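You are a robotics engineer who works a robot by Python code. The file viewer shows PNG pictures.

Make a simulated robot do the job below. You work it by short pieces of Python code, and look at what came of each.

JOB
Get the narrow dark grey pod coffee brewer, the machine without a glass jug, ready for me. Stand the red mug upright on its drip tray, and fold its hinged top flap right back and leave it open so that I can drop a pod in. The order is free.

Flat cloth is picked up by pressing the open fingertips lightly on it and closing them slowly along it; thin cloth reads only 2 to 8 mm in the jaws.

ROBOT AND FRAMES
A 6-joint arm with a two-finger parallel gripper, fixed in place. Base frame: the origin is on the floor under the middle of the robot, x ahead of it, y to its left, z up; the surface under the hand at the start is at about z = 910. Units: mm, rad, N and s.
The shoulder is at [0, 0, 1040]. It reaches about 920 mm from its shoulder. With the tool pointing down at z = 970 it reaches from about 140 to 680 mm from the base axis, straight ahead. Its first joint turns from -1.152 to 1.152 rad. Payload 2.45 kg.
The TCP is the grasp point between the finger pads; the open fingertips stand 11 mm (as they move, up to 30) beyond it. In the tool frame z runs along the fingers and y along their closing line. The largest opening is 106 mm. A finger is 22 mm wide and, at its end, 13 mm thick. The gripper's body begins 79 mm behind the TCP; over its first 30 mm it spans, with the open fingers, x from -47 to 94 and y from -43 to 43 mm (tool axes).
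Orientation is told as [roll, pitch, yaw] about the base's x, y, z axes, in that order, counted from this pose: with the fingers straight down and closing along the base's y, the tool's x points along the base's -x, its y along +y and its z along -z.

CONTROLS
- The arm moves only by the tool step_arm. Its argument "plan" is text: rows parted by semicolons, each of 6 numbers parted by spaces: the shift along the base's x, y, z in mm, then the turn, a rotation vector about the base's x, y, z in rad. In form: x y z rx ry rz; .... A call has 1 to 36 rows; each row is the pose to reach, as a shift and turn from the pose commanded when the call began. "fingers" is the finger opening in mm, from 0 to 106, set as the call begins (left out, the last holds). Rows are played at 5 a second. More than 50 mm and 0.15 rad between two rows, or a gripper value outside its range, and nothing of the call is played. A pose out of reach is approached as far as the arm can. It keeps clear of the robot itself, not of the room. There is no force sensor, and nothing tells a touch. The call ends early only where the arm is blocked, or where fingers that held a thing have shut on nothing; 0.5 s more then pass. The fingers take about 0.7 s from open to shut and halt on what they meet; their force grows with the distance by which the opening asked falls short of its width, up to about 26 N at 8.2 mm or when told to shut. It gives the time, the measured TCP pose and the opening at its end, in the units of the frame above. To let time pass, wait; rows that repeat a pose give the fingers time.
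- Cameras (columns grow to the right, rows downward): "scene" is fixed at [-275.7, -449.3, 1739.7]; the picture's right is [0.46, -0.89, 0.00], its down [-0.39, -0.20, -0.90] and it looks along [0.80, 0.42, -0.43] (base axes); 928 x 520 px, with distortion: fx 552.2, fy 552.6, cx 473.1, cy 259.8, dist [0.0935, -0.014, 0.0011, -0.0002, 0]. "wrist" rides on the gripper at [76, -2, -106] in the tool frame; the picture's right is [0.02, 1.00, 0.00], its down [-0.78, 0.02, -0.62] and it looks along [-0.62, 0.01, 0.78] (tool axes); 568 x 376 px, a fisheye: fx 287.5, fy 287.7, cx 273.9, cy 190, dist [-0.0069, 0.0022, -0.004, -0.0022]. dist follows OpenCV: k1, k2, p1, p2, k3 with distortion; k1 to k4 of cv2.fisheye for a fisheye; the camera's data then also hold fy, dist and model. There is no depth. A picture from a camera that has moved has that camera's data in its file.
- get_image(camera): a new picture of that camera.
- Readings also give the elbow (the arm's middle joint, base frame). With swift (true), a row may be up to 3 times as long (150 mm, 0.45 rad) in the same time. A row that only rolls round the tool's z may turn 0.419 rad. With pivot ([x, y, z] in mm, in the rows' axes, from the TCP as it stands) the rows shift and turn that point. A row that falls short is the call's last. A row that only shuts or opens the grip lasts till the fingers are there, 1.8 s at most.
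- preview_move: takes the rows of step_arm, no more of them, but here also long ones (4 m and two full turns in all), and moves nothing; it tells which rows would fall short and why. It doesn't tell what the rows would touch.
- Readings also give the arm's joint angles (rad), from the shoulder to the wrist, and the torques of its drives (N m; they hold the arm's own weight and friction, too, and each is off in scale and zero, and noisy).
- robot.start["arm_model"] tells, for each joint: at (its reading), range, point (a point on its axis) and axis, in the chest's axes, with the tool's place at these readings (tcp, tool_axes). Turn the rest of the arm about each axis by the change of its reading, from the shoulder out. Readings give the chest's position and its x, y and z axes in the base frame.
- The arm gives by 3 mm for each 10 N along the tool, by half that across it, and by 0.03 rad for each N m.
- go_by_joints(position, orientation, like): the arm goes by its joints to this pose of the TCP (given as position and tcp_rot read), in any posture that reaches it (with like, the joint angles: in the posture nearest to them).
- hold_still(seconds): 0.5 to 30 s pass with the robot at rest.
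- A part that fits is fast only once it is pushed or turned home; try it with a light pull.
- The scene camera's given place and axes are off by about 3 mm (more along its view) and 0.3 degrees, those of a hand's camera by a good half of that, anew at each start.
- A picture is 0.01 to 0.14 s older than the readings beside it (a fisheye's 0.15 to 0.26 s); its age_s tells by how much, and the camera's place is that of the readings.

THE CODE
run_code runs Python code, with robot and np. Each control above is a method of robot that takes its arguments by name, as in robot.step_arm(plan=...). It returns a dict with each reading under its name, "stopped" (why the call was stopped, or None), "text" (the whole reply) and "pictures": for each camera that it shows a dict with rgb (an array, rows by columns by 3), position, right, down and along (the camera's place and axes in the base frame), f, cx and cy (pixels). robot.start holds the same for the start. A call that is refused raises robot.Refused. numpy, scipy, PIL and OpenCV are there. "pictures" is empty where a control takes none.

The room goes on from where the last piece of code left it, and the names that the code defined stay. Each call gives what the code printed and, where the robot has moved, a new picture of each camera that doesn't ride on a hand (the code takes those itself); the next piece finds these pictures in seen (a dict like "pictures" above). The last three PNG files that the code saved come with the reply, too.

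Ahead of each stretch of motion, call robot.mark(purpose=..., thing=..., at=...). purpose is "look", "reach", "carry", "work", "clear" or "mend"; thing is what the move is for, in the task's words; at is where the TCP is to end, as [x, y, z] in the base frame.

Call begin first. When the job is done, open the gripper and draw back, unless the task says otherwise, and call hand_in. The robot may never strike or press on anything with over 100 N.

Request:
begin()

```text
The code runs in /workdir/runs/start0.
time: 0.0
position: [501.6, 103.0, 1228.0]
tcp_rot: [0.0, -0.001, 0.0]
grip_width: 106.2
joint angles: [-0.204, 0.565, 0.0, 1.019, 0.0, 1.571, 0.204]
joint torques: [1.19, -12.1, -0.34, -9.44, -0.18, 0.17, -0.19]
elbow: [166.1, 34.6, 1303.0]
chest position: [1.1, -0.4, 1038.9]
chest axes: [[1.0, 0.0, 0.0], [0.0, 1.0, 0.0], [0.0, 0.0, 1.0]]
at 0 s; pictures: scene
```

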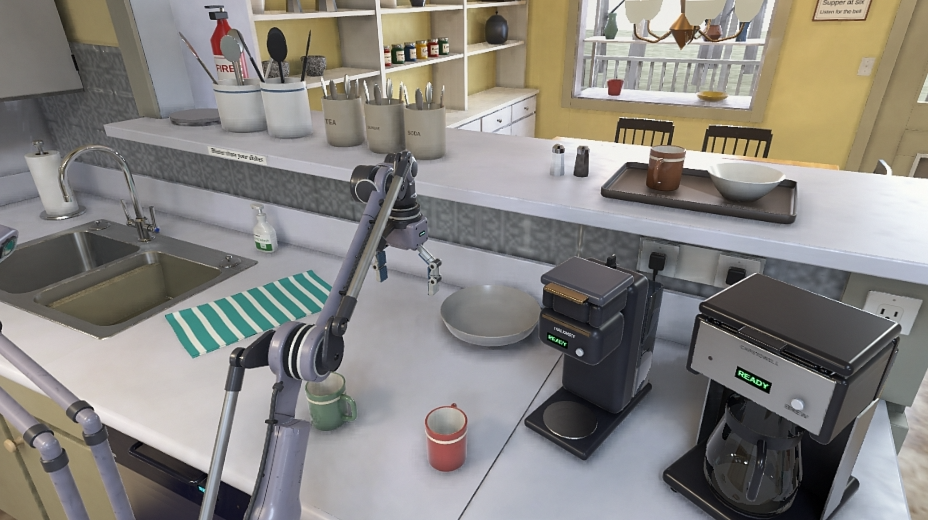

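```python
import pprint, cv2
from PIL import Image
s=robot.start
for k,v in s.items():
    if k!='pictures': print(k, v)
sc=robot.get_image(camera='scene')['pictures']['scene']
wr=robot.get_image(camera='wrist')['pictures']['wrist']
for p in (sc,wr):
    print({k:v for k,v in p.items() if k!='rgb'})
Image.fromarray(wr['rgb']).resize((1136,752),Image.LANCZOS).save('w0.png')
Image.fromarray(sc['rgb']).crop((500,230,700,480)).resize((1000,1250),Image.LANCZOS).save('s0.png')
Image.fromarray(sc['rgb']).crop((390,380,510,490)).resize((960,880),Image.LANCZOS).save('s1.png')
```

```text
stopped None
text time: 0.0
position: [501.6, 103.0, 1228.0]
tcp_rot: [0.0, -0.001, 0.0]
grip_width: 106.2
joint angles: [-0.204, 0.565, 0.0, 1.019, 0.0, 1.571, 0.204]
joint torques: [1.19, -12.1, -0.34, -9.44, -0.18, 0.17, -0.19]
elbow: [166.1, 34.6, 1303.0]
chest position: [1.1, -0.4, 1038.9]
chest axes: [[1.0, 0.0, 0.0], [0.0, 1.0, 0.0], [0.0, 0.0, 1.0]]
time 0.0
position [501.6, 103.0, 1228.0]
tcp_rot [0.0, -0.001, 0.0]
grip_width 106.2
joint angles [-0.204, 0.565, 0.0, 1.019, 0.0, 1.571, 0.204]
joint torques [1.19, -12.1, -0.34, -9.44, -0.18, 0.17, -0.19]
elbow [166.1, 34.6, 1303.0]
chest position [1.1, -0.4, 1038.9]
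chest axes [[1.0, 0.0, 0.0], [0.0, 1.0, 0.0], [0.0, 0.0, 1.0]]
arm_model {'at': [-0.20403, 0.56601, 0.0, 1.01892, 0.0, 1.5708, 0.20403], 'range': [[-1.11701, 1.11701], [-0.90757, 1.46608], [0.0, 0.0], [0.48869, 2.9147], [-2.86234, 2.86234], [-2.00713, 2.00713], [-3.00197, 3.00197]], 'point': [[0.0, 0.0, -115.0], [0.0, 0.0, 0.0], [49.1, 10.2, 79.0], [163.8, 33.9, 263.4], [404.0, 83.6, 414.3], [501.9, 103.9, 414.3], [501.9, 103.9, 350.3]], 'axis': [[0.0, 0.0, -1.0], [0.0, 0.0, 0.0], [0.0, 0.0, 0.0], [0.0, 0.0, 0.0], [0.9793, 0.2027, 0.0], [-0.2027, 0.9792, -0.0001], [0.0, 0.0, -1.0]], 'slides': [False, False, False, False, False, False, False], 'tcp': [501.9, 103.9, 188.3], 'tool_axes': [[-1.0, -0.0001, 0.0], [-0.0001, 1.0, 0.0], [0.0, 0.0, -1.0]]}
{'position': array([-275.7, -449.3, 1739.7]), 'right': array([ 0.4624, -0.8867,  0.    ]), 'down': array([-0.3854, -0.201 , -0.9006]), 'along': array([ 0.7985,  0.4165, -0.4346]), 'f': 552.2, 'cx': 473.1, 'cy': 259.8, 'fy': 552.6, 'dist': array([ 0.0935, -0.014 ,  0.0011, -0.0002,  0.    ]), 'model': 'radial', 'age_s': 0.02}
{'position': array([ 425.9,  101.7, 1334.7]), 'right': array([-2.170e-02,  9.998e-01, -2.000e-04]), 'down': array([0.7836, 0.0172, 0.6211]), 'along': array([ 0.6209,  0.0133, -0.7838]), 'f': 287.5, 'cx': 273.9, 'cy': 190.0, 'fy': 287.7, 'dist': array([-0.0069,  0.0022, -0.004 , -0.0022]), 'model': 'fisheye', 'age_s': 0.187}
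at 0 s; pictures: w0.png, s0.png, s1.png
```

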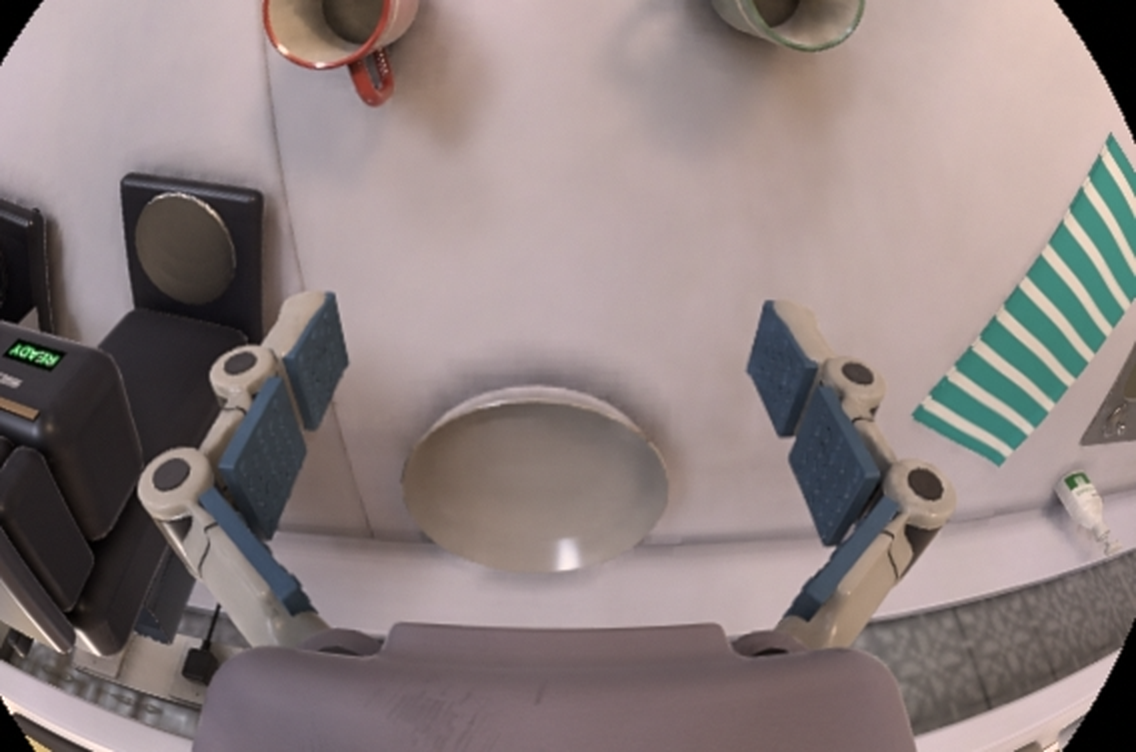

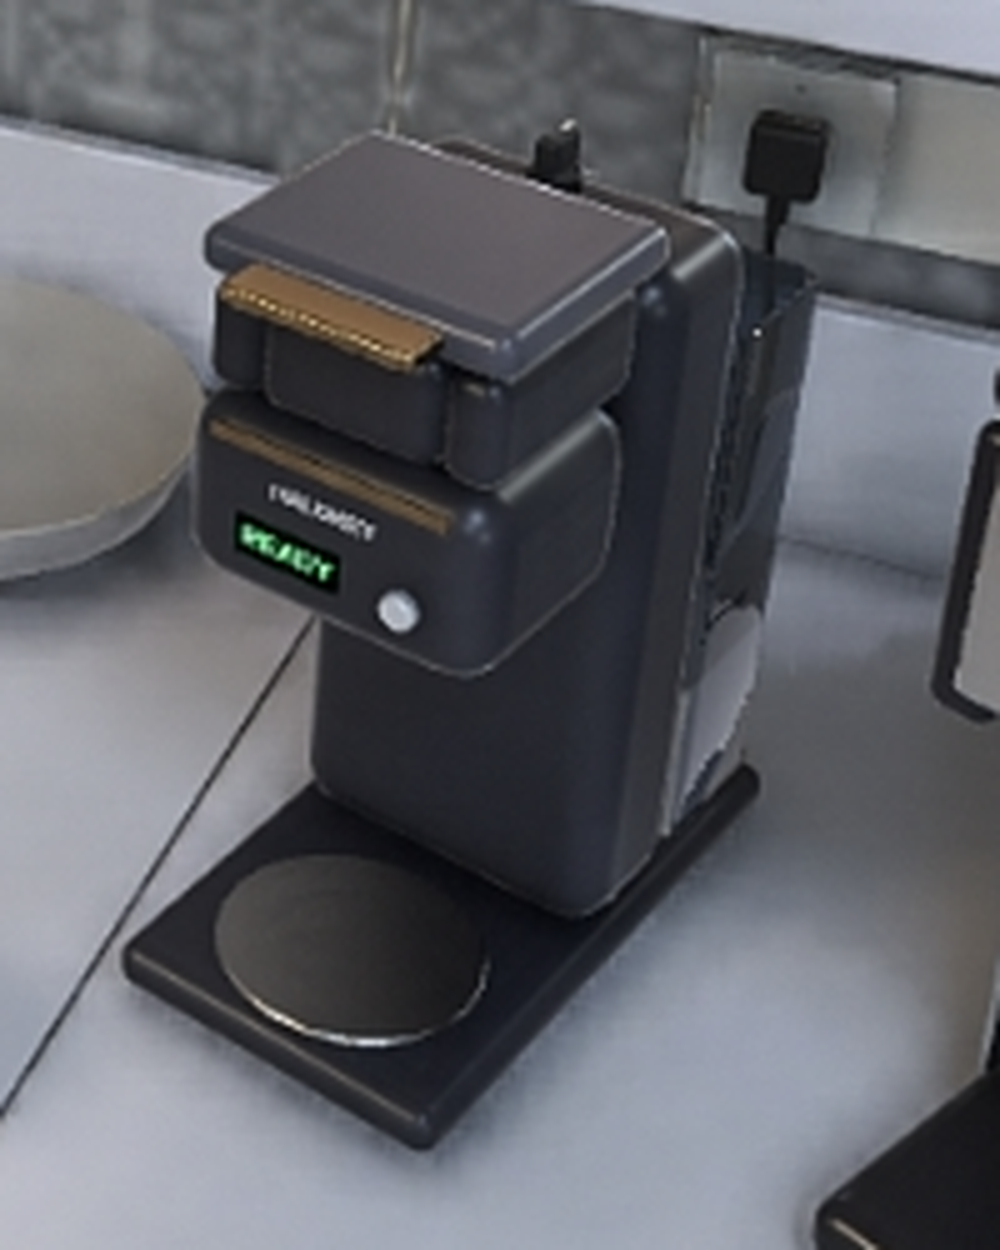

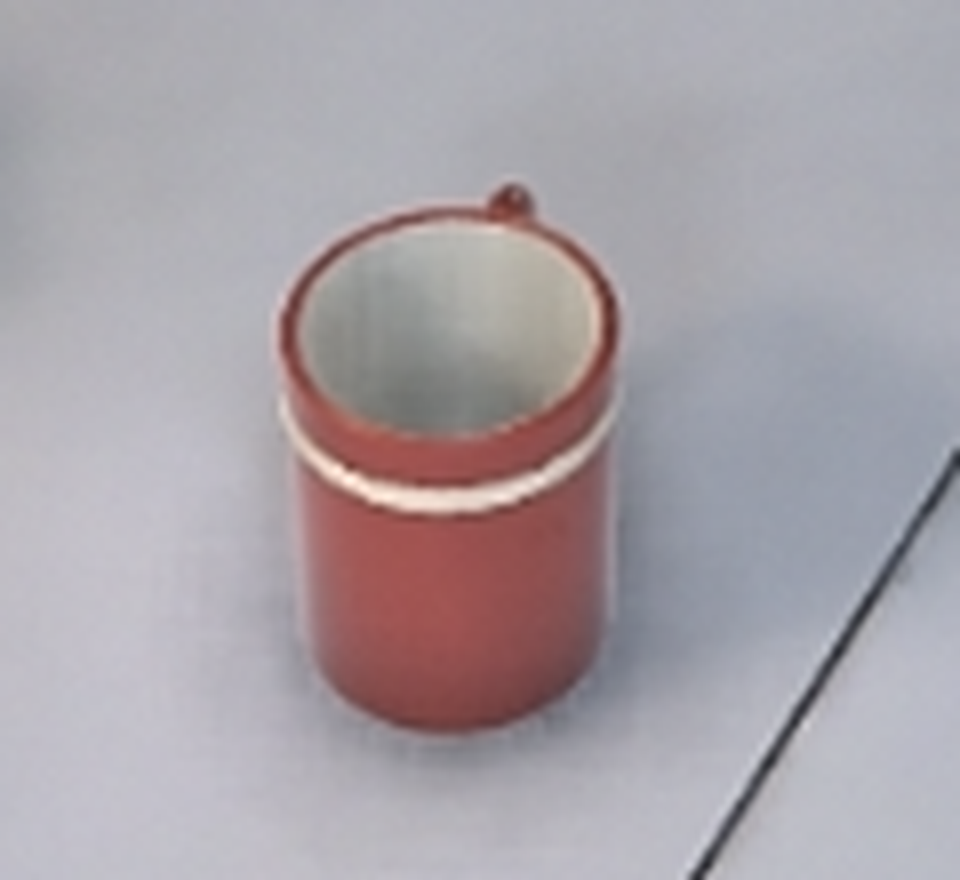

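```python
from scipy.spatial.transform import Rotation as Rot
from scipy.optimize import least_squares
def KD(p): return np.array([[p['f'],0,p['cx']],[0,p['fy'],p['cy']],[0,0,1.]]), np.array(p['dist'],float)
def Rc(p): return np.array([p['right'],p['down'],p['along']]).T
def ray(p,u,v):
    K,D=KD(p); pt=np.array([[[u,v]]],float)
    n=(cv2.fisheye.undistortPoints(pt,K,D) if p['model']=='fisheye' else cv2.undistortPoints(pt,K,D))[0,0]
    d=Rc(p)@np.array([n[0],n[1],1]); return np.array(p['position'],float), d/np.linalg.norm(d)
def atz(p,u,v,z):
    o,d=ray(p,u,v); return o+d*(z-o[2])/d[2]
def proj(p,P):
    P=np.atleast_2d(np.array(P,float)); c=(P-p['position'])@Rc(p); K,D=KD(p)
    if p['model']=='fisheye':
        r=np.hypot(c[:,0],c[:,1]); th=np.arctan2(r,c[:,2]); td=th*(1+D[0]*th**2+D[1]*th**4+D[2]*th**6+D[3]*th**8)
        return np.c_[K[0,0]*td*c[:,0]/r+K[0,2],K[1,1]*td*c[:,1]/r+K[1,2]]
    return cv2.projectPoints(c,np.zeros(3),np.zeros(3),K,D)[0][:,0]
def tri(*obs):
    A=np.zeros((3,3));b=np.zeros(3);rs=[ray(*o) for o in obs]
    for o,d in rs:
        M=np.eye(3)-np.outer(d,d);A+=M;b+=M@o
    P=np.linalg.solve(A,b); return P.round(1),[round(float(np.linalg.norm(np.cross(P-o,d))),1) for o,d in rs]
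def avg(cam,n=6):
    ps=[robot.get_image(camera=cam)['pictures'][cam] for _ in range(n)]
    p=dict(ps[-1]); p['rgb']=np.mean([q['rgb'] for q in ps],0).round().astype(np.uint8); return p
def crop(p,box,sc_,name,pts=None,gamma=1.0,grid=10,lines=None):
    im=(255*(p['rgb']/255.)**gamma).astype(np.uint8)
    im=np.array(Image.fromarray(im).crop(box).resize((int((box[2]-box[0])*sc_),int((box[3]-box[1])*sc_)),Image.BICUBIC))
    f=lambda q:(int(round((q[0]-box[0]+.5)*sc_)),int(round((q[1]-box[1]+.5)*sc_)))
    if grid:
        for u in range(-(-box[0]//grid)*grid,box[2],grid):
            x=f((u,0))[0]; cv2.line(im,(x,0),(x,8),(255,255,0),1); cv2.putText(im,str(u),(x-12,20),0,.38,(255,255,0),1)
        for v in range(-(-box[1]//grid)*grid,box[3],grid):
            y=f((0,v))[1]; cv2.line(im,(0,y),(8,y),(255,255,0),1); cv2.putText(im,str(v),(10,y+4),0,.38,(255,255,0),1)
    if pts is not None:
        for q in proj(p,pts): cv2.circle(im,f(q),2,(0,255,0),-1)
    if lines is not None:
        for L in lines:
            L=np.array(L,float); D=np.vstack([np.linspace(a,b,8) for a,b in zip(L[:-1],L[1:])])
            cv2.polylines(im,[np.array([f(q) for q in proj(p,D)])],False,(0,255,0),1)
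    Image.fromarray(im).save(name)
sc=avg('scene');w0=avg('wrist')
S=lambda x,y:(500+x/5-.5,230+y/5-.5)
W=lambda x,y:(x/2-.5,y/2-.5)
print('base FL top',tri((sc,*S(125,948)),(w0,*W(262,192))))
print('base FR top',tri((sc,*S(425,1120)),(w0,*W(124,180))))
print('tray c',tri((sc,*S(352,947)),(w0,*W(185,249))))
print('READY',tri((sc,*S(287,552)),(w0,*W(35,355))))
print('stripe L',tri((sc,*S(212,425)),(w0,*W(39,415))))
M=lambda x,y:(390+x/8-.5,380+y/8-.5)
print('mug bottom front',atz(sc,*M(455,735),910))
for z in (990,1000,1010): print(z,atz(sc,*M(280,330),z),atz(sc,*M(622,322),z),atz(sc,*M(450,208),z),atz(sc,*M(450,450),z))
crop(w0,(0,60,180,376),4,'w0.png',gamma=.6,grid=20)
crop(sc,(525,245,675,375),8,'s0.png',gamma=.65)
crop(sc,(515,350,665,470),8,'s1.png',gamma=.65)
```

```text
base FL top (array([ 565.1, -124.9,  935.7]), [7.1, 7.1])
base FR top (array([ 535. , -263.5,  935.8]), [4.8, 4.8])
tray c (array([ 605.9, -210.5,  940.9]), [5.4, 5.4])
READY (array([ 565.5, -185.1, 1150. ]), [4.6, 4.6])
stripe L (array([ 574.3, -149.8, 1189.6]), [5.2, 5.2])
mug bottom front [400.28309809 -39.06295872 910.        ]
990 [422.7262254   21.18863142 990.        ] [463.15963709 -51.10104373 990.        ] [479.15069799   6.4591606  990.        ] [407.20642697 -35.39298095 990.        ]
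1000 [ 413.4101493    14.91293939 1000.        ] [ 453.3042331   -56.41248773 1000.        ] [4.69081995e+02 3.79940106e-01 1.00000000e+03] [ 398.09736432  -40.91394959 1000.        ]
1010 [ 404.0940732     8.63724736 1010.        ] [ 443.44882911  -61.72393172 1010.        ] [ 459.01329108   -5.69928039 1010.        ] [ 388.98830167  -46.43491824 1010.        ]
at 0 s; pictures: w0.png, s0.png, s1.png
```

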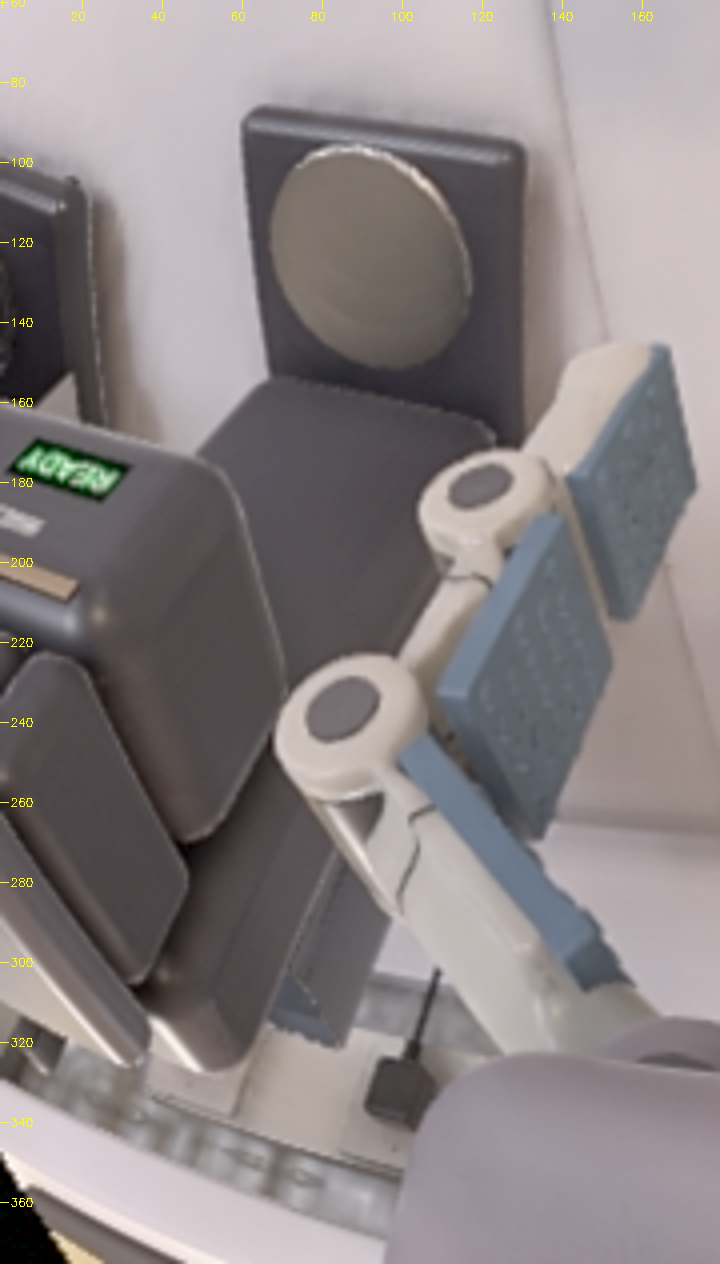

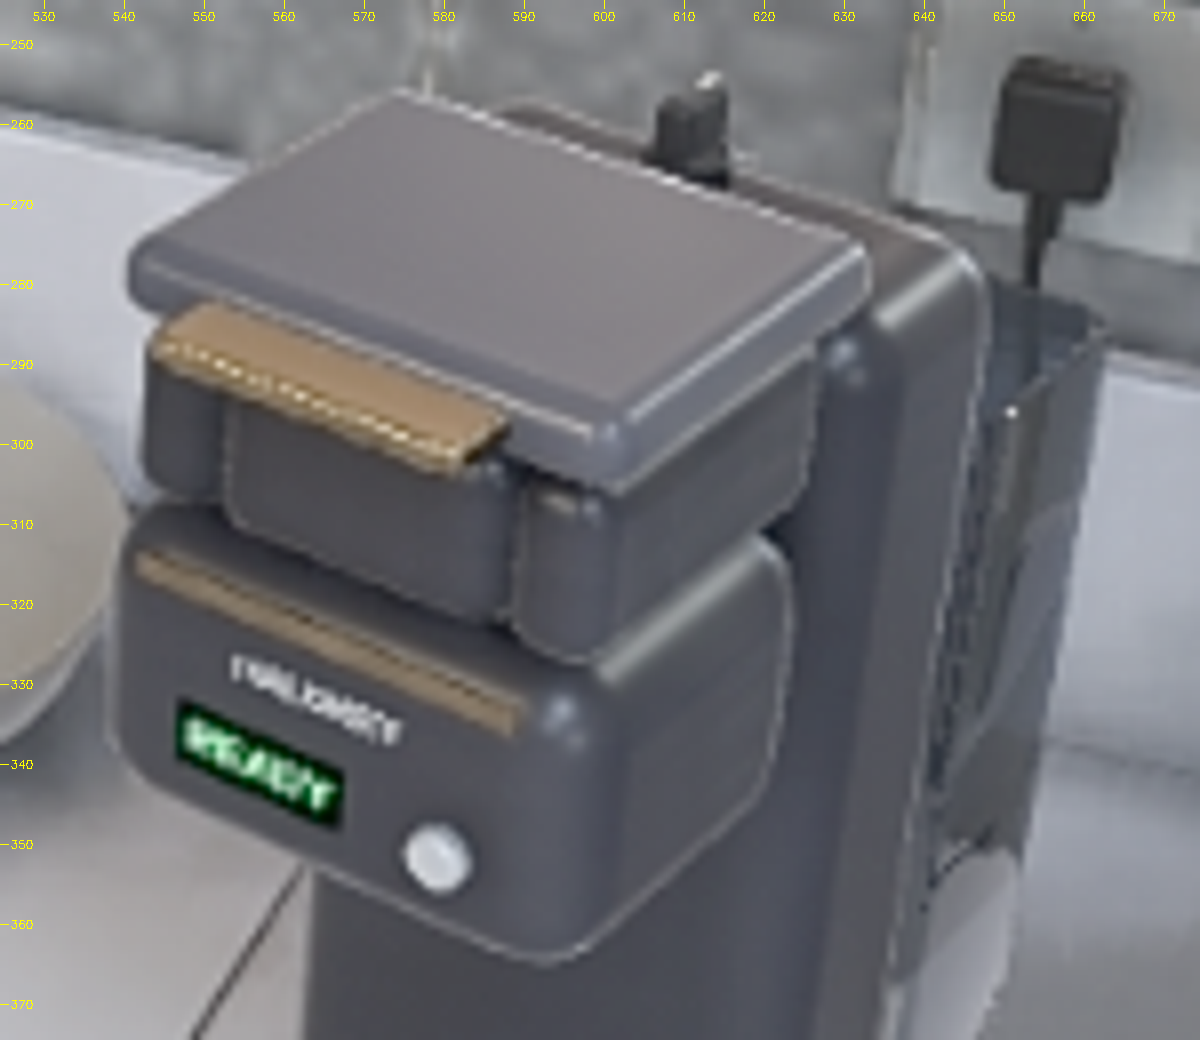

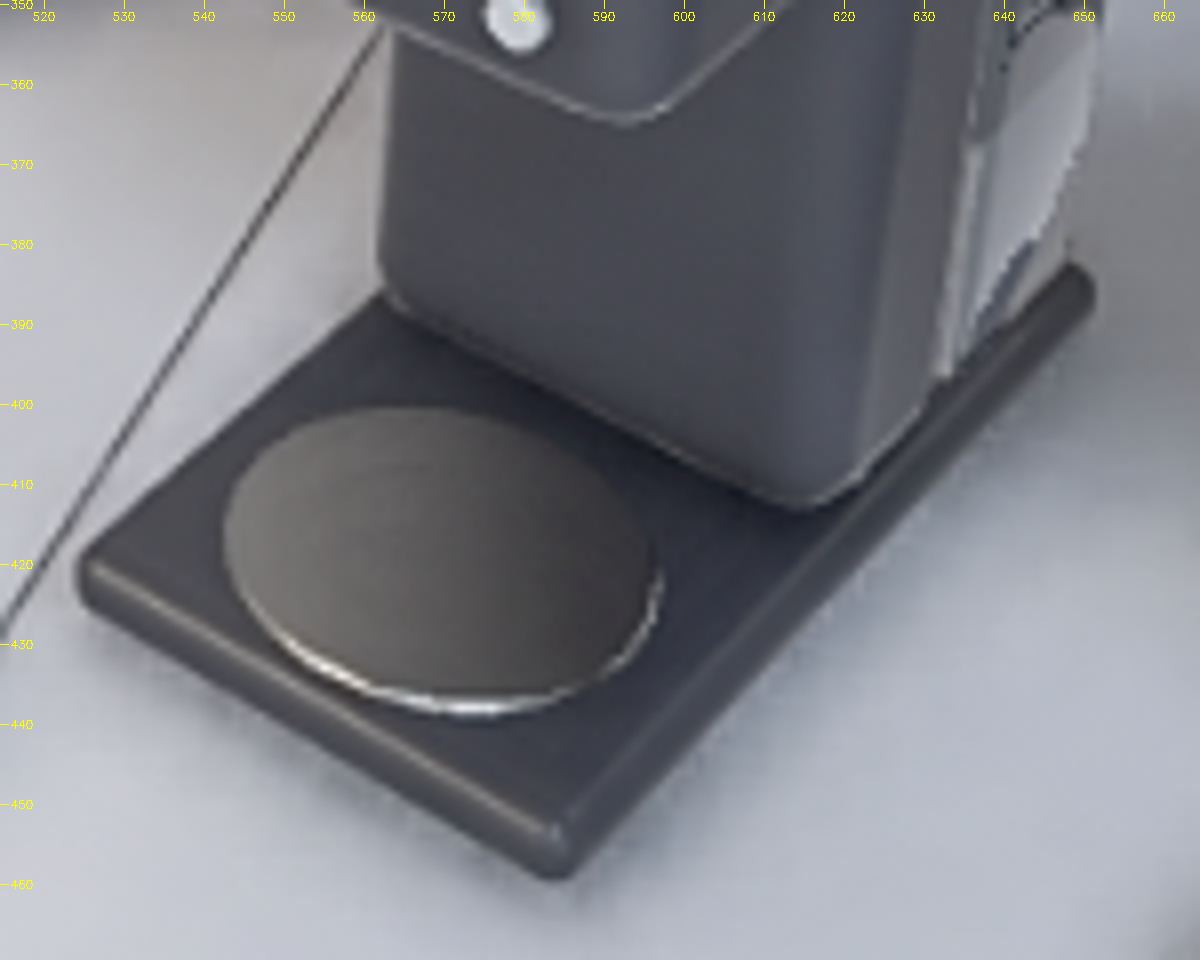

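```python
crop(w0,(120,0,230,70),10,'w0.png',gamma=.9,grid=10)
crop(w0,(340,0,568,290),4,'w1.png',gamma=.9,grid=20)
crop(sc,(150,190,460,440),4,'s0.png',gamma=.9,grid=20)
```

```text
at 0 s; pictures: w0.png, w1.png, s0.png
```

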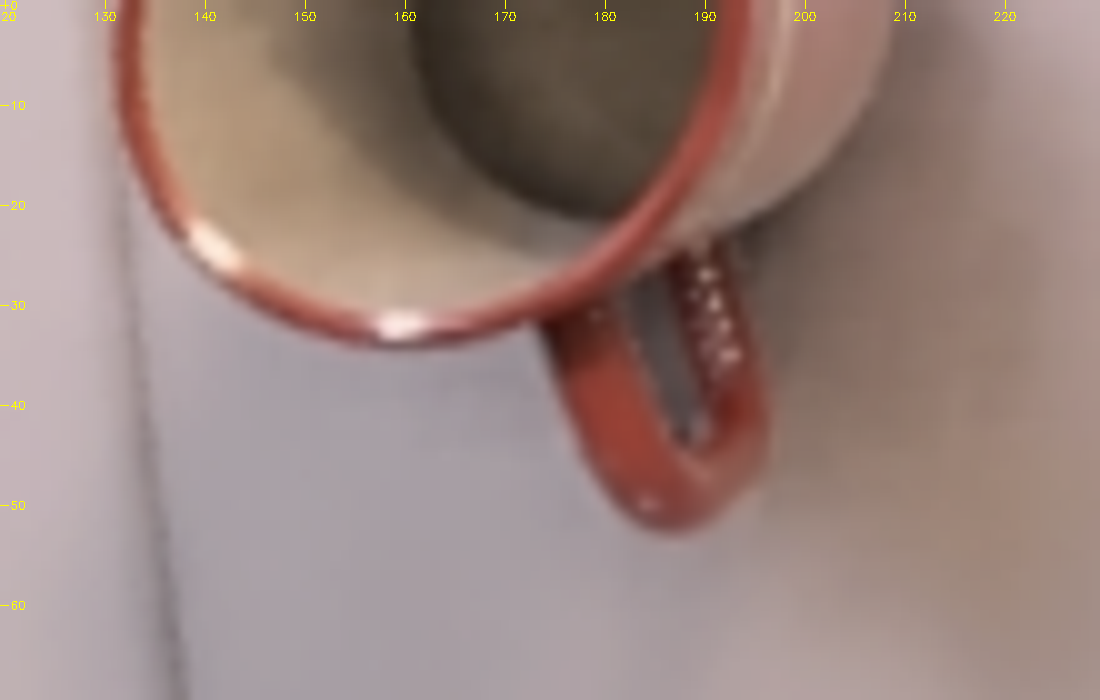

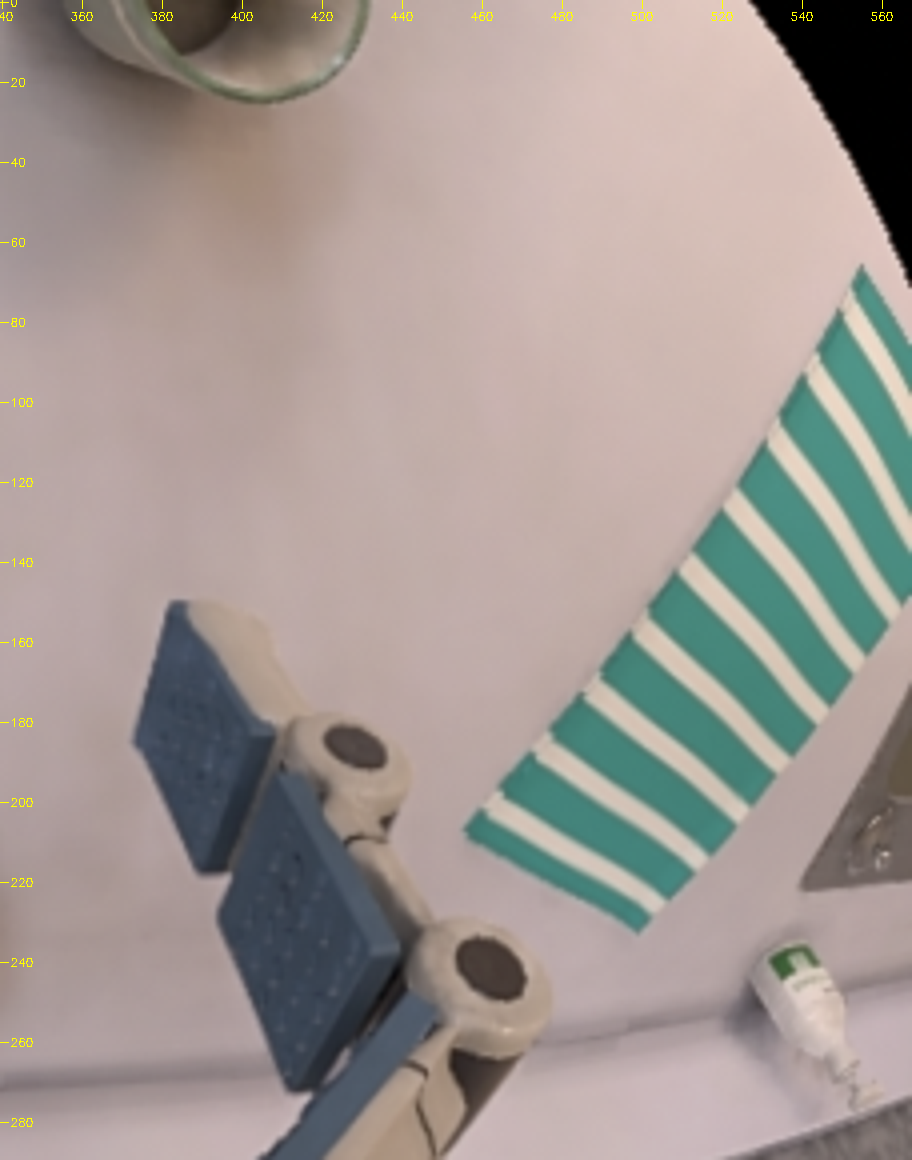

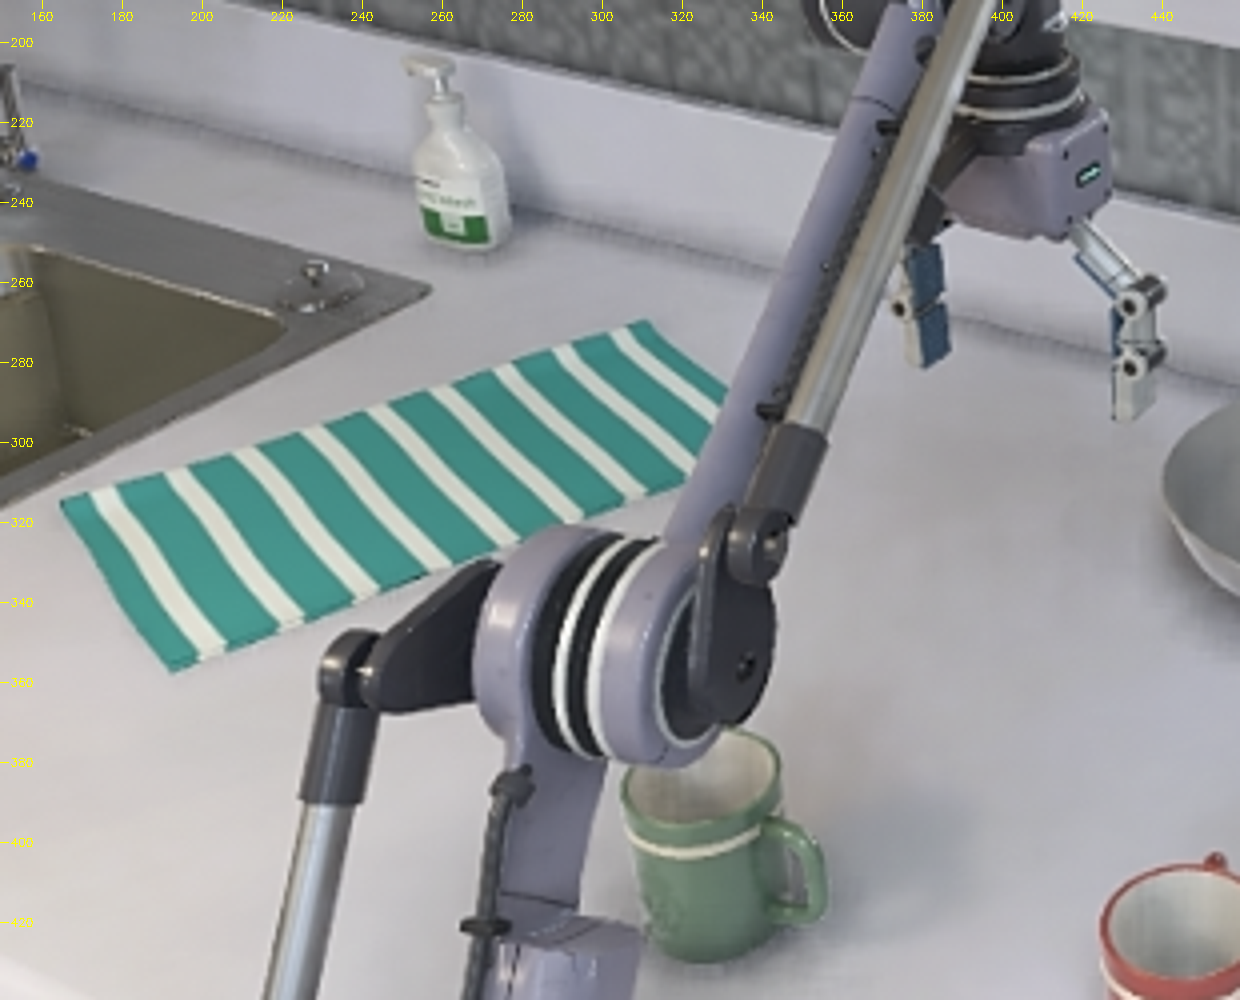

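```python
R0=np.diag([-1.,1,-1])
def Rtool(rpy): return Rot.from_euler('xyz',rpy).as_matrix()@R0
def adj(p,d):
    q=dict(p); R=Rot.from_rotvec(d[3:6]).as_matrix()
    q['position']=np.array(p['position'])+d[:3]
    for k in('right','down','along'): q[k]=R@np.array(p[k])
    return q
cor=[((192.5,357.5),(555,65.3),912),((311,269.5),(499.75,233),912),((257.5,261.75),(539.75,222),912),((569.7,419.0),(92,124),None),((556.8,340.2),(17,177),None),((541.7,314.7),(18.7,206.8),None),((432,281.5),(119.7,181),None),((431.7,266),(85,236.5),None),((656.3,262),(99.5,331),None)]
P0=np.array([tri((sc,*a),(w0,*b))[0] for a,b,_ in cor]); 
for a,b,_ in cor: print(tri((sc,*a),(w0,*b)))
T0=np.array(robot.start['position']);RT=Rtool(robot.start['tcp_rot'])
tips=[((11,-53,11),(427.75,294.25),(166,146)),((11,53,11),(380,281.5),(382,150)),((-11,53,11),(387,278.3),(373,184.5))]
for t,a,b in tips: print(proj(sc,T0+RT@t),a,proj(w0,T0+RT@t),b)
rimS=[M(*q) for q in [(279,330),(305,262),(370,220),(450,207),(560,232),(605,275),(622,325)]]
botS=[M(*q) for q in [(330,690),(385,725),(455,736),(530,720),(585,680)]]
rimW=[(120+x/10-.5,y/10-.5) for x,y in [(116,20),(118,110),(145,200),(205,280),(300,335),(400,349),(500,335),(650,255),(715,170),(748,60)]]
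def res(x):
    s_=adj(sc,x[:6]);w_=adj(w0,x[6:12]);P=x[17:].reshape(-1,3);mx,my,mr,mz,cz=x[12:17]
    r=[x[:3]/3.5,x[3:6]/.005,x[6:9]/2,x[9:12]/.005,[(cz-910)/2]]
    for (a,b,z),p in zip(cor,P):
        r+= [(proj(s_,p)[0]-a)/.6,(proj(w_,p)[0]-b)/.7]
        if z: r.append([(p[2]-cz-2)/1.5])
    for t,a,b in tips: r.append((proj(s_,T0+RT@t)[0]-a)/1.2)
    for p_,L,z,dr in((s_,rimS,mz,0),(s_,botS,cz+1,-1),(w_,rimW,mz,0)):
        r.append([(np.linalg.norm(atz(p_,*q,z)[:2]-[mx,my])-mr-dr)/1.2 for q in L])
    return np.concatenate(r)
o=least_squares(res,np.r_[np.zeros(12),435,-20,40,1000,910,P0.ravel()],x_scale='jac')
np.set_printoptions(suppress=True,precision=3,linewidth=150)
print(o.x[:12],o.x[12:17],o.cost);print(o.x[17:].reshape(-1,3));print(o.fun.round(1))
scA=adj(sc,o.x[:6]);w0A=adj(w0,o.x[6:12]); dS=o.x[:6].copy()
print('handle',tri((scA,*M(513,195)),(w0A,184.2,49.8)), atz(w0A,186.5,53,975))
print('green',atz(scA,325,384,1000))
for n,q in dict(FL=(541.5,276),FR=(601,297),BR=(632.5,274.5),BL=(574.5,255.5),tabFL=(543.5,287.5),tabFR=(581.5,301.5),tabBR=(588,296.5),tabBL=(550,282)).items(): print(n,atz(scA,*q,1245),atz(scA,*q,1235))
print('flap BL',tri((scA,574.5,256),(w0A,32,325)))
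```

```text
(array([418.9, 681.3, 920.9]), [5.8, 5.8])
(array([874.3, 722.6, 945.2]), [7.1, 7.1])
(array([875.5, 958.7, 917.3]), [8.0, 8.0])
(array([ 605.7, -210.3,  940.9]), [5.2, 5.2])
(array([ 565.4, -185.1, 1149.7]), [4.3, 4.3])
(array([ 573.7, -149.7, 1189.7]), [5.0, 5.0])
(array([ 491.6,   39.8, 1253.8]), [4.1, 4.1])
(array([ 492.4,   39. , 1284.7]), [4.6, 4.6])
(array([1006.8, -281.8, 1139.4]), [7.6, 7.6])
[[426.42121864 299.47444602]] (427.75, 294.25) [[164.92594667 142.13920838]] (166, 146)
[[380.52597434 287.12152168]] (380, 281.5) [[381.69465726 146.22946581]] (382, 150)
[[387.11246594 282.42782424]] (387, 278.3) [[372.41756031 182.07277014]] (373, 184.5)
[ 0.033 -0.119 -2.838 -0.002  0.007 -0.    -0.535  0.559  1.082  0.001 -0.002 -0.   ] [422.553 -25.596  40.55  998.99  909.41 ] 5.843823135786107
[[ 418.368  689.321  911.066]
 [ 908.192  764.35   911.64 ]
 [ 874.311  960.046  911.244]
 [ 606.202 -213.364  932.049]
 [ 564.526 -187.705 1144.45 ]
 [ 572.732 -152.041 1184.687]
 [ 492.493   37.928 1246.978]
 [ 492.431   37.228 1279.511]
 [1004.829 -282.766 1134.587]]
[ 0.  -0.  -0.8 -0.3  1.3 -0.1 -0.3  0.3  0.5  0.1 -0.4 -0.  -0.3  0.3  0.   0.6 -0.2 -0.2 -0.6  0.2 -0.8  0.3  0.2  0.3 -0.2  0.3 -0.2 -0.1 -0.4
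  0.4 -0.3  0.5  0.2 -0.4  0.1 -0.3 -0.   0.1 -0.   0.1 -0.   0.  -0.   0.  -0.   0.  -0.   0.  -0.   0.3 -0.   0.3 -1.   0.2  0.5  0.6  0.1 -0.6
 -0.3  0.7  0.5 -0.5 -0.4 -0.4  0.4 -0.5 -0.   0.2  0.3 -0.2 -0.3 -0.1  0.3  0.5  0.2 -0.3 -0.4  0.4  0.3 -0.4]
handle (array([487.3,  -7. , 980.7]), [0.8, 0.8]) [493.419  -6.699 975.   ]
green [ 399.94   248.337 1000.   ]
FL [ 610.433 -133.744 1245.   ] [ 628.448 -127.326 1235.   ]
FR [ 584.301 -255.521 1245.   ] [ 601.784 -251.579 1235.   ]
BR [ 695.809 -284.348 1245.   ] [ 715.56  -280.992 1235.   ]
BL [ 725.698 -160.837 1245.   ] [ 746.056 -154.97  1235.   ]
tabFL [ 569.866 -153.33  1245.   ] [ 587.057 -147.311 1235.   ]
tabFR [ 553.23  -229.977 1245.   ] [ 570.082 -225.516 1235.   ]
tabBR [ 575.41  -234.802 1245.   ] [ 592.713 -230.438 1235.   ]
tabBL [ 595.267 -156.451 1245.   ] [ 612.974 -150.494 1235.   ]
flap BL (array([ 688.9, -171.5, 1262.1]), [0.1, 0.1])
at 0 s; pictures: none, as the robot has not moved
```

```python
from scipy.spatial.transform import Slerp
D=np.radians
def Rpy(pitch,yaw): return Rot.from_euler('z',D(yaw)).as_matrix()@Rot.from_euler('y',-D(pitch)).as_matrix()@R0
cmdP=np.array([501.9,103.7,1228.2]);cmdR=R0.copy()
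def rows(poses):
    return '; '.join(' '.join(f'{v:.2f}' for v in (np.array(p)-cmdP))+' '+' '.join(f'{v:.4f}' for v in Rot.from_matrix(R@cmdR.T).as_rotvec()) for p,R in poses)
def prev(poses):
    r=robot.preview_move(plan=rows(poses)); print(r['text'])
def go(poses,fingers=None):
    global cmdP,cmdR,last
    kw={} if fingers is None else dict(fingers=fingers)
    last=robot.step_arm(plan=rows(poses),**kw); print(last['text'])
    if last['stopped'] is None: cmdP,cmdR=np.array(poses[-1][0],float),poses[-1][1]
    else: print('STOPPED',last['stopped']); cmdP,cmdR=np.array(last['position']),Rtool(last['tcp_rot'])
    print('err',np.array(last['position'])-cmdP,Rot.from_matrix(Rtool(last['tcp_rot'])@cmdR.T).as_rotvec())
    return last
print('tower',atz(scA,567,390,929),atz(scA,608,410.5,929))
print('base',atz(scA,526,420,928),atz(scA,584,453,928),atz(scA,649.5,383.5,928))
print('tray edge',[np.linalg.norm(atz(scA,*q,932)[:2]-[606.2,-213.4]).round(1) for q in [(542.3,416),(597,422),(566,400.2),(573,437.8)]])
mug=np.array([422.6,-25.6,972.]); Rg=Rpy(55,-30); a=np.array([np.cos(D(-30)),np.sin(D(-30)),0])
G=mug-5*a; PG=G-45*a+[0,0,65]
Rp=Rpy(55,5)
prev([(PG,Rg),(G,Rg),(G+[0,0,40],Rg),((500,-200,1008),Rp),((601,-214,1008),Rp),((601,-214,994),Rp),((520,-221,1000),Rp),((480,-185,1225),Rpy(90,-13)),((525,-193,1230),Rpy(90,-13)),((580,-205,1340),Rpy(90,-13)),((690,-230,1350),Rpy(90,-13))])
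```

```text
tower [ 695.636 -178.109  929.   ] [ 673.239 -275.584  929.   ]
base [ 566.317 -133.261  928.   ] [ 535.828 -265.821  928.   ] [ 806.274 -333.908  928.   ]
tray edge [np.float64(55.8), np.float64(55.4), np.float64(58.4), np.float64(51.6)]
every row is in reach
at 0 s; pictures: scene
```

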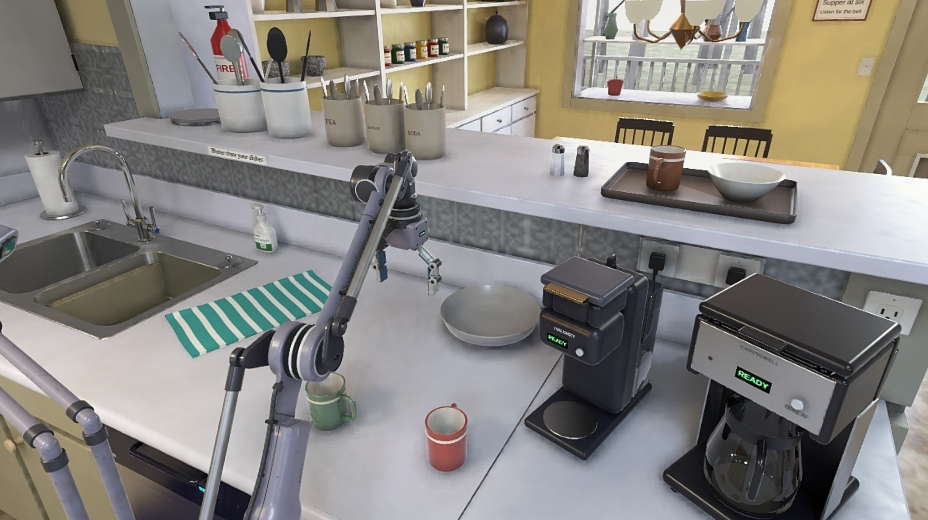

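```python
Ry=lambda t:Rot.from_euler('y',t).as_matrix();Rz=lambda t:Rot.from_euler('z',t).as_matrix();Rx=lambda t:Rot.from_euler('x',t).as_matrix()
def fk(q):
    A=Rz(-q[0]);B=A@Ry(q[1]-.56601);e=np.array([0,0,1040.])+B@[167.27,0,263.4]
    C=B@Ry(q[2]-1.01892);w=e+C@[345.27,0,150.9]
    R=C@Rx(q[3])@Ry(q[4]-1.5708)@Rz(-q[5])@R0
    return w+R@[0,0,226.],R,e,w
def ik(P,R,q0):
    f=lambda q:np.r_[fk(q)[0]-P,300*Rot.from_matrix(fk(q)[1]@R.T).as_rotvec()]
    return least_squares(f,q0).x
q0=np.array([-.20403,.56601,1.01892,0,1.5708,.20403]);print(fk(q0)[:2])
PG=G-35*a+[0,0,95]
q=np.array([0,0,2,0,-.6,0]);Q=[]
for P,R in [(PG,Rg),(G,Rg),(G+[0,0,40],Rg),((455,-120,1015),Rpy(55,-12)),((500,-200,1008),Rp),((601,-214,1008),Rp),((601,-214,994),Rp),((520,-221,1000),Rp),((480,-185,1225),Rpy(90,-13)),((525,-193,1230),Rpy(90,-13)),((580,-205,1340),Rpy(90,-13)),((690,-230,1350),Rpy(90,-13))]:
    q=ik(np.array(P,float),R,q);Q.append(q);print(np.round(P),q,fk(q)[3].round())
for t in np.linspace(0,1,11):
    P,R,e,w=fk(q0+(Q[0]-q0)*t);print(P.round(),(P+R@[0,60,11]).round(),(P+R@[0,-60,11]).round(),(P+R@[94,0,-79]).round())
```

```text
(array([ 501.909,  103.85 , 1228.3  ]), array([[-1., -0.,  0.],
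       [ 0.,  1.,  0.],
       [ 0.,  0., -1.]]))
[ 388.   -6. 1067.] [-0.365 -0.352  2.719  1.638 -0.691 -1.044] [ 228.   87. 1197.]
[418. -23. 972.] [-0.263 -0.047  2.77   1.115 -0.702 -0.478] [ 258.   69. 1102.]
[ 418.  -23. 1012.] [-0.263 -0.154  2.732  1.284 -0.649 -0.694] [ 258.   69. 1142.]
[ 455 -120 1015] [ 0.289 -0.095  2.671 -0.175 -0.383  0.117] [ 274.  -82. 1145.]
[ 500 -200 1008] [ 0.601  0.219  2.36  -1.175 -0.599  0.662] [ 316. -216. 1138.]
[ 601 -214 1008] [ 0.505  0.481  2.011 -1.192 -0.514  0.774] [ 417. -230. 1138.]
[ 601 -214  994] [ 0.505  0.503  2.022 -1.139 -0.527  0.713] [ 417. -230. 1124.]
[ 520 -221 1000] [ 0.615  0.314  2.266 -1.191 -0.606  0.666] [ 336. -237. 1130.]
[ 480 -185 1225] [ 0.477 -0.209  2.53  -0.363 -0.77   0.266] [ 260. -134. 1225.]
[ 525 -193 1230] [ 0.436 -0.065  2.39  -0.306 -0.764  0.224] [ 305. -142. 1230.]
[ 580 -205 1340] [ 0.405  0.048  1.98  -0.397 -0.475  0.357] [ 360. -154. 1340.]
[ 690 -230 1350] [ 0.364  0.419  1.512 -0.387 -0.371  0.363] [ 470. -179. 1350.]
[ 502.  104. 1228.] [ 502.  164. 1217.] [ 502.   44. 1217.] [ 408.  104. 1307.]
[ 511.  151. 1221.] [ 505.  212. 1220.] [ 520.   95. 1199.] [ 410.  127. 1285.]
[ 518.  192. 1219.] [ 507.  251. 1228.] [ 533.  140. 1191.] [ 411.  152. 1265.]
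[ 524.  221. 1222.] [ 511.  279. 1236.] [ 544.  173. 1189.] [ 412.  176. 1245.]
[ 528.  234. 1223.] [ 517.  291. 1242.] [ 551.  188. 1189.] [ 413.  193. 1227.]
[ 531.  229. 1219.] [ 523.  285. 1240.] [ 553.  183. 1186.] [ 412.  200. 1207.]
[ 529.  206. 1207.] [ 526.  263. 1227.] [ 547.  157. 1175.] [ 409.  194. 1183.]
[ 517.  167. 1184.] [ 523.  225. 1201.] [ 528.  114. 1155.] [ 398.  174. 1153.]
[ 491.  115. 1150.] [ 508.  172. 1163.] [ 493.   59. 1126.] [ 376.  142. 1116.]
[ 449.   56. 1110.] [ 477.  110. 1114.] [ 439.   -2. 1093.] [ 339.  100. 1076.]
[ 388.   -6. 1067.] [ 426.   42. 1061.] [ 366.  -62. 1061.] [ 285.   54. 1035.]
at 0 s; pictures: none, as the robot has not moved
```

```python
YG=-25;PT=58
Rg=Rpy(PT,YG); a=np.array([np.cos(D(YG)),np.sin(D(YG)),0]); G=mug-5*a
for PG,pt,yw in [(G-35*a+[0,0,85],58,-25),(G-35*a+[0,0,85],58,-12),(G+[-35,5,85],58,-8)]:
    qq=ik(PG,Rpy(pt,yw),np.array([0,0,2.5,0.3,-.6,0]));print(PG,pt,yw,qq)
    for t in np.linspace(0,1,9):
        P,R,e,w=fk(q0+(qq-q0)*t);print('  ',P.round(),(P+R@[94,0,-79]).round())
def line(P0,Ra,P1,Rb,n,ease=False):
    sl=Slerp([0,1],Rot.from_matrix([Ra,Rb]));ts=np.arange(1,n+1)/n
    if ease: ts=.5-.5*np.cos(np.pi*ts)
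    return [(np.array(P0)+(np.array(P1)-np.array(P0))*t,sl(min(t,1)).as_matrix()) for t in ts]
PG=G-35*a+[0,0,60];Rp=Rpy(PT,3)
prev(line(cmdP,cmdR,PG,Rg,12)+line(PG,Rg,G,Rg,3)+[(G+[0,0,40],Rg)]+line(G+[0,0,40],Rg,(500,-200,1008),Rp,16))
```

```text
[ 386.348   -8.695 1057.   ] 58 -25 [-0.328 -0.397  2.806  1.419 -0.635 -0.913]
   [ 502.  104. 1228.] [ 408.  104. 1307.]
   [ 511.  153. 1217.] [ 409.  127. 1279.]
   [ 517.  192. 1212.] [ 407.  153. 1251.]
   [ 520.  213. 1208.] [ 405.  173. 1223.]
   [ 520.  210. 1199.] [ 401.  181. 1194.]
   [ 513.  183. 1180.] [ 392.  172. 1160.]
   [ 492.  133. 1148.] [ 373.  144. 1118.]
   [ 451.   66. 1105.] [ 338.   98. 1070.]
   [ 386.   -9. 1057.] [ 280.   41. 1019.]
[ 386.348   -8.695 1057.   ] 58 -12 [-0.155 -0.5    2.869  1.024 -0.362 -0.794]
   [ 502.  104. 1228.] [ 408.  104. 1307.]
   [ 506.  130. 1218.] [ 404.  110. 1283.]
   [ 506.  150. 1209.] [ 397.  118. 1256.]
   [ 503.  159. 1199.] [ 389.  123. 1226.]
   [ 496.  154. 1185.] [ 378.  123. 1193.]
   [ 485.  134. 1165.] [ 364.  113. 1157.]
   [ 465.   98. 1137.] [ 344.   91. 1115.]
   [ 433.   49. 1100.] [ 314.   58. 1069.]
   [ 386.   -9. 1057.] [ 272.   16. 1019.]
[ 383.068  -18.487 1057.   ] 58 -8 [-0.042 -0.537  2.89   0.659 -0.253 -0.546]
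   [ 502.  104. 1228.] [ 408.  104. 1307.]
   [ 505.  112. 1218.] [ 403.   99. 1284.]
   [ 504.  117. 1206.] [ 395.   96. 1257.]
   [ 499.  115. 1192.] [ 383.   91. 1227.]
   [ 488.  106. 1174.] [ 369.   84. 1192.]
   [ 473.   87. 1153.] [ 351.   72. 1154.]
   [ 452.   59. 1126.] [ 330.   53. 1113.]
   [ 422.   23. 1094.] [ 302.   29. 1067.]
   [ 383.  -18. 1057.] [ 267.   -2. 1019.]
every row is in reach
at 0 s; pictures: scene
```

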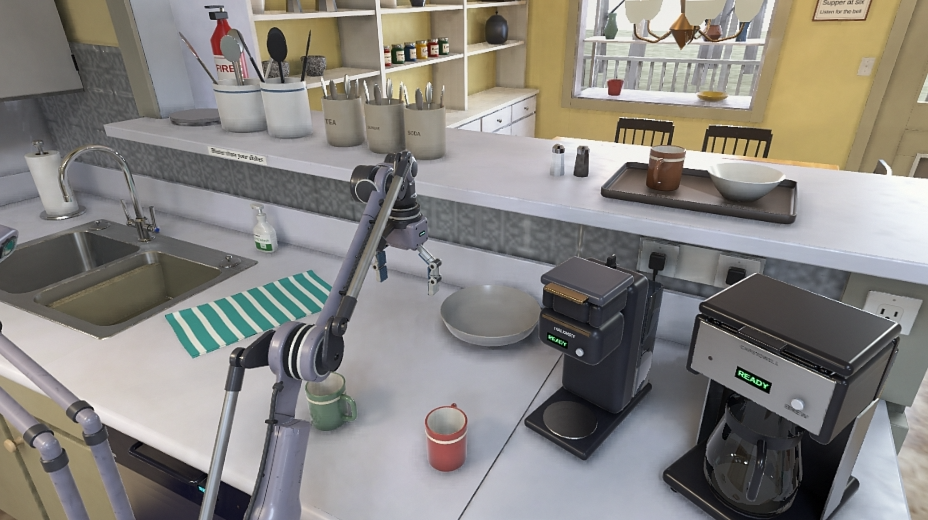

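```python
def rpy(R): return Rot.from_matrix(R@R0.T).as_euler('xyz')
PG=G-15*a+[0,-2,78];RPG=Rpy(58,-15)
qq=ik(PG,RPG,np.array([0,0,2.5,0.3,-.6,0]));print(qq)
robot.mark(purpose='reach',thing='red mug',at=G.round(1).tolist())
last=robot.go_by_joints(position=PG.tolist(),orientation=rpy(RPG).tolist(),like=[qq[0],qq[1],0,*qq[2:]])
print(last['text']);cmdP,cmdR=PG.copy(),RPG
w1=avg('wrist');print(w1['position'],w1['along'])
def circ(c,r,z): t=np.linspace(0,2*np.pi,25);return np.c_[c[0]+r*np.cos(t),c[1]+r*np.sin(t),np.full(25,z)]
crop(w1,(0,0,568,376),2.2,'w1.png',grid=40,gamma=.8,lines=[circ(mug,40.5,999),circ(mug,40.5,910),circ((606.2,-213.4),55.5,932)])
```

```text
[-0.138 -0.397  2.826  0.957 -0.415 -0.695]
time: 3.0
position: [403.7, -19.2, 1050.1]
tcp_rot: [-0.002, -1.017, -0.264]
grip_width: 106.2
joint angles: [-0.141, -0.387, 0.0, 2.161, -0.565, 0.675, 0.682]
joint torques: [1.17, -2.06, -0.56, -11.21, -0.59, -0.76, -0.16]
elbow: [-116.6, -19.1, 1331.1]
chest position: [1.1, -0.4, 1038.9]
chest axes: [[1.0, 0.0, 0.0], [0.0, 1.0, 0.0], [0.0, 0.0, 1.0]]
[ 278.2   13.5 1041.5] [ 0.963 -0.247  0.113]
at 3 s; pictures: scene, w1.png
```

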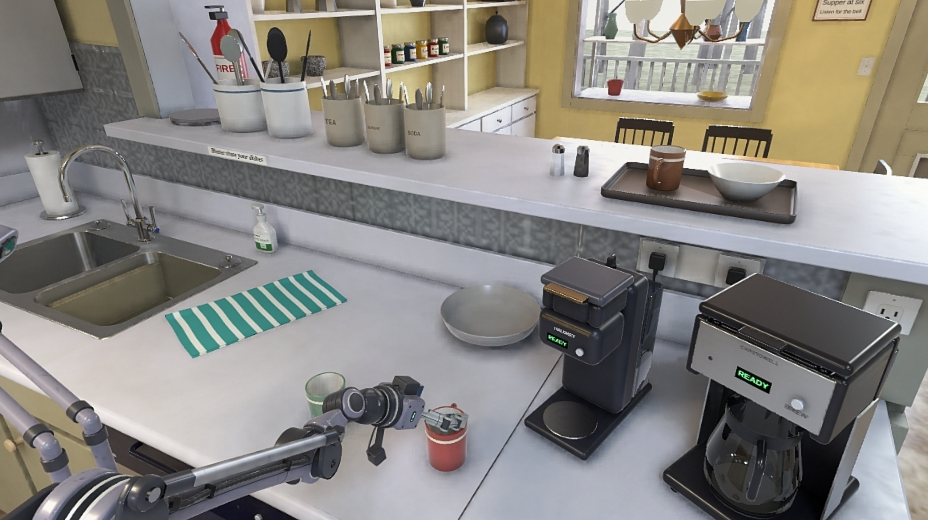

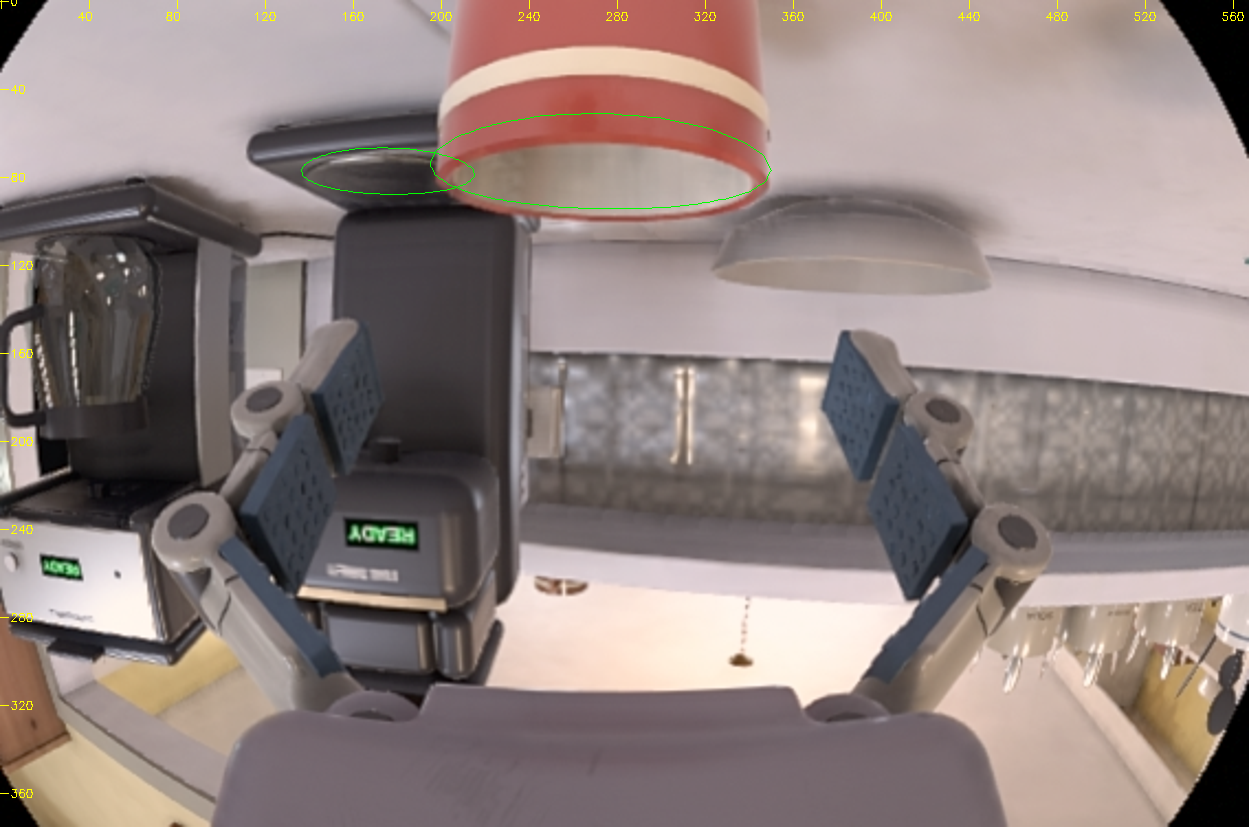

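```python
def fk(q):
    A=Rz(-q[0]);e=np.array([0,0,1040.])+A@Ry(q[1])@[0,0,312.]
    w=e+A@Ry(q[2])@[0,0,288.]+A@[100,0,0]
    R=A@Rx(q[3])@Ry(q[4]-1.5708)@Rz(-q[5])@R0
    return w+R@[0,0,226.],R,e,w
j=last['joint angles'];qn=np.array([j[0],j[1],*j[3:]]);print(fk(qn)[0],rpy(fk(qn)[1]))
T1=np.array(last['position']);R1=Rtool(last['tcp_rot'])
s1=adj(avg('scene'),dS)
crop(s1,(320,360,490,490),7,'s0.png',gamma=.7,pts=[w1['position'],T1+R1@[94,0,-79],T1+R1@[94,0,-109],T1+R1@[11,-53,11],T1+R1@[-47,0,-79],T1+R1@[-47,0,-109]])
crop(w1,(100,0,360,130),5,'w0.png',gamma=.7)
crop(w1,(120,185,250,325),8,'w1.png',gamma=.6)
```

```text
[ 404.643  -18.937 1049.367] [-0.    -1.015 -0.264]
at 3 s; pictures: s0.png, w0.png, w1.png
```

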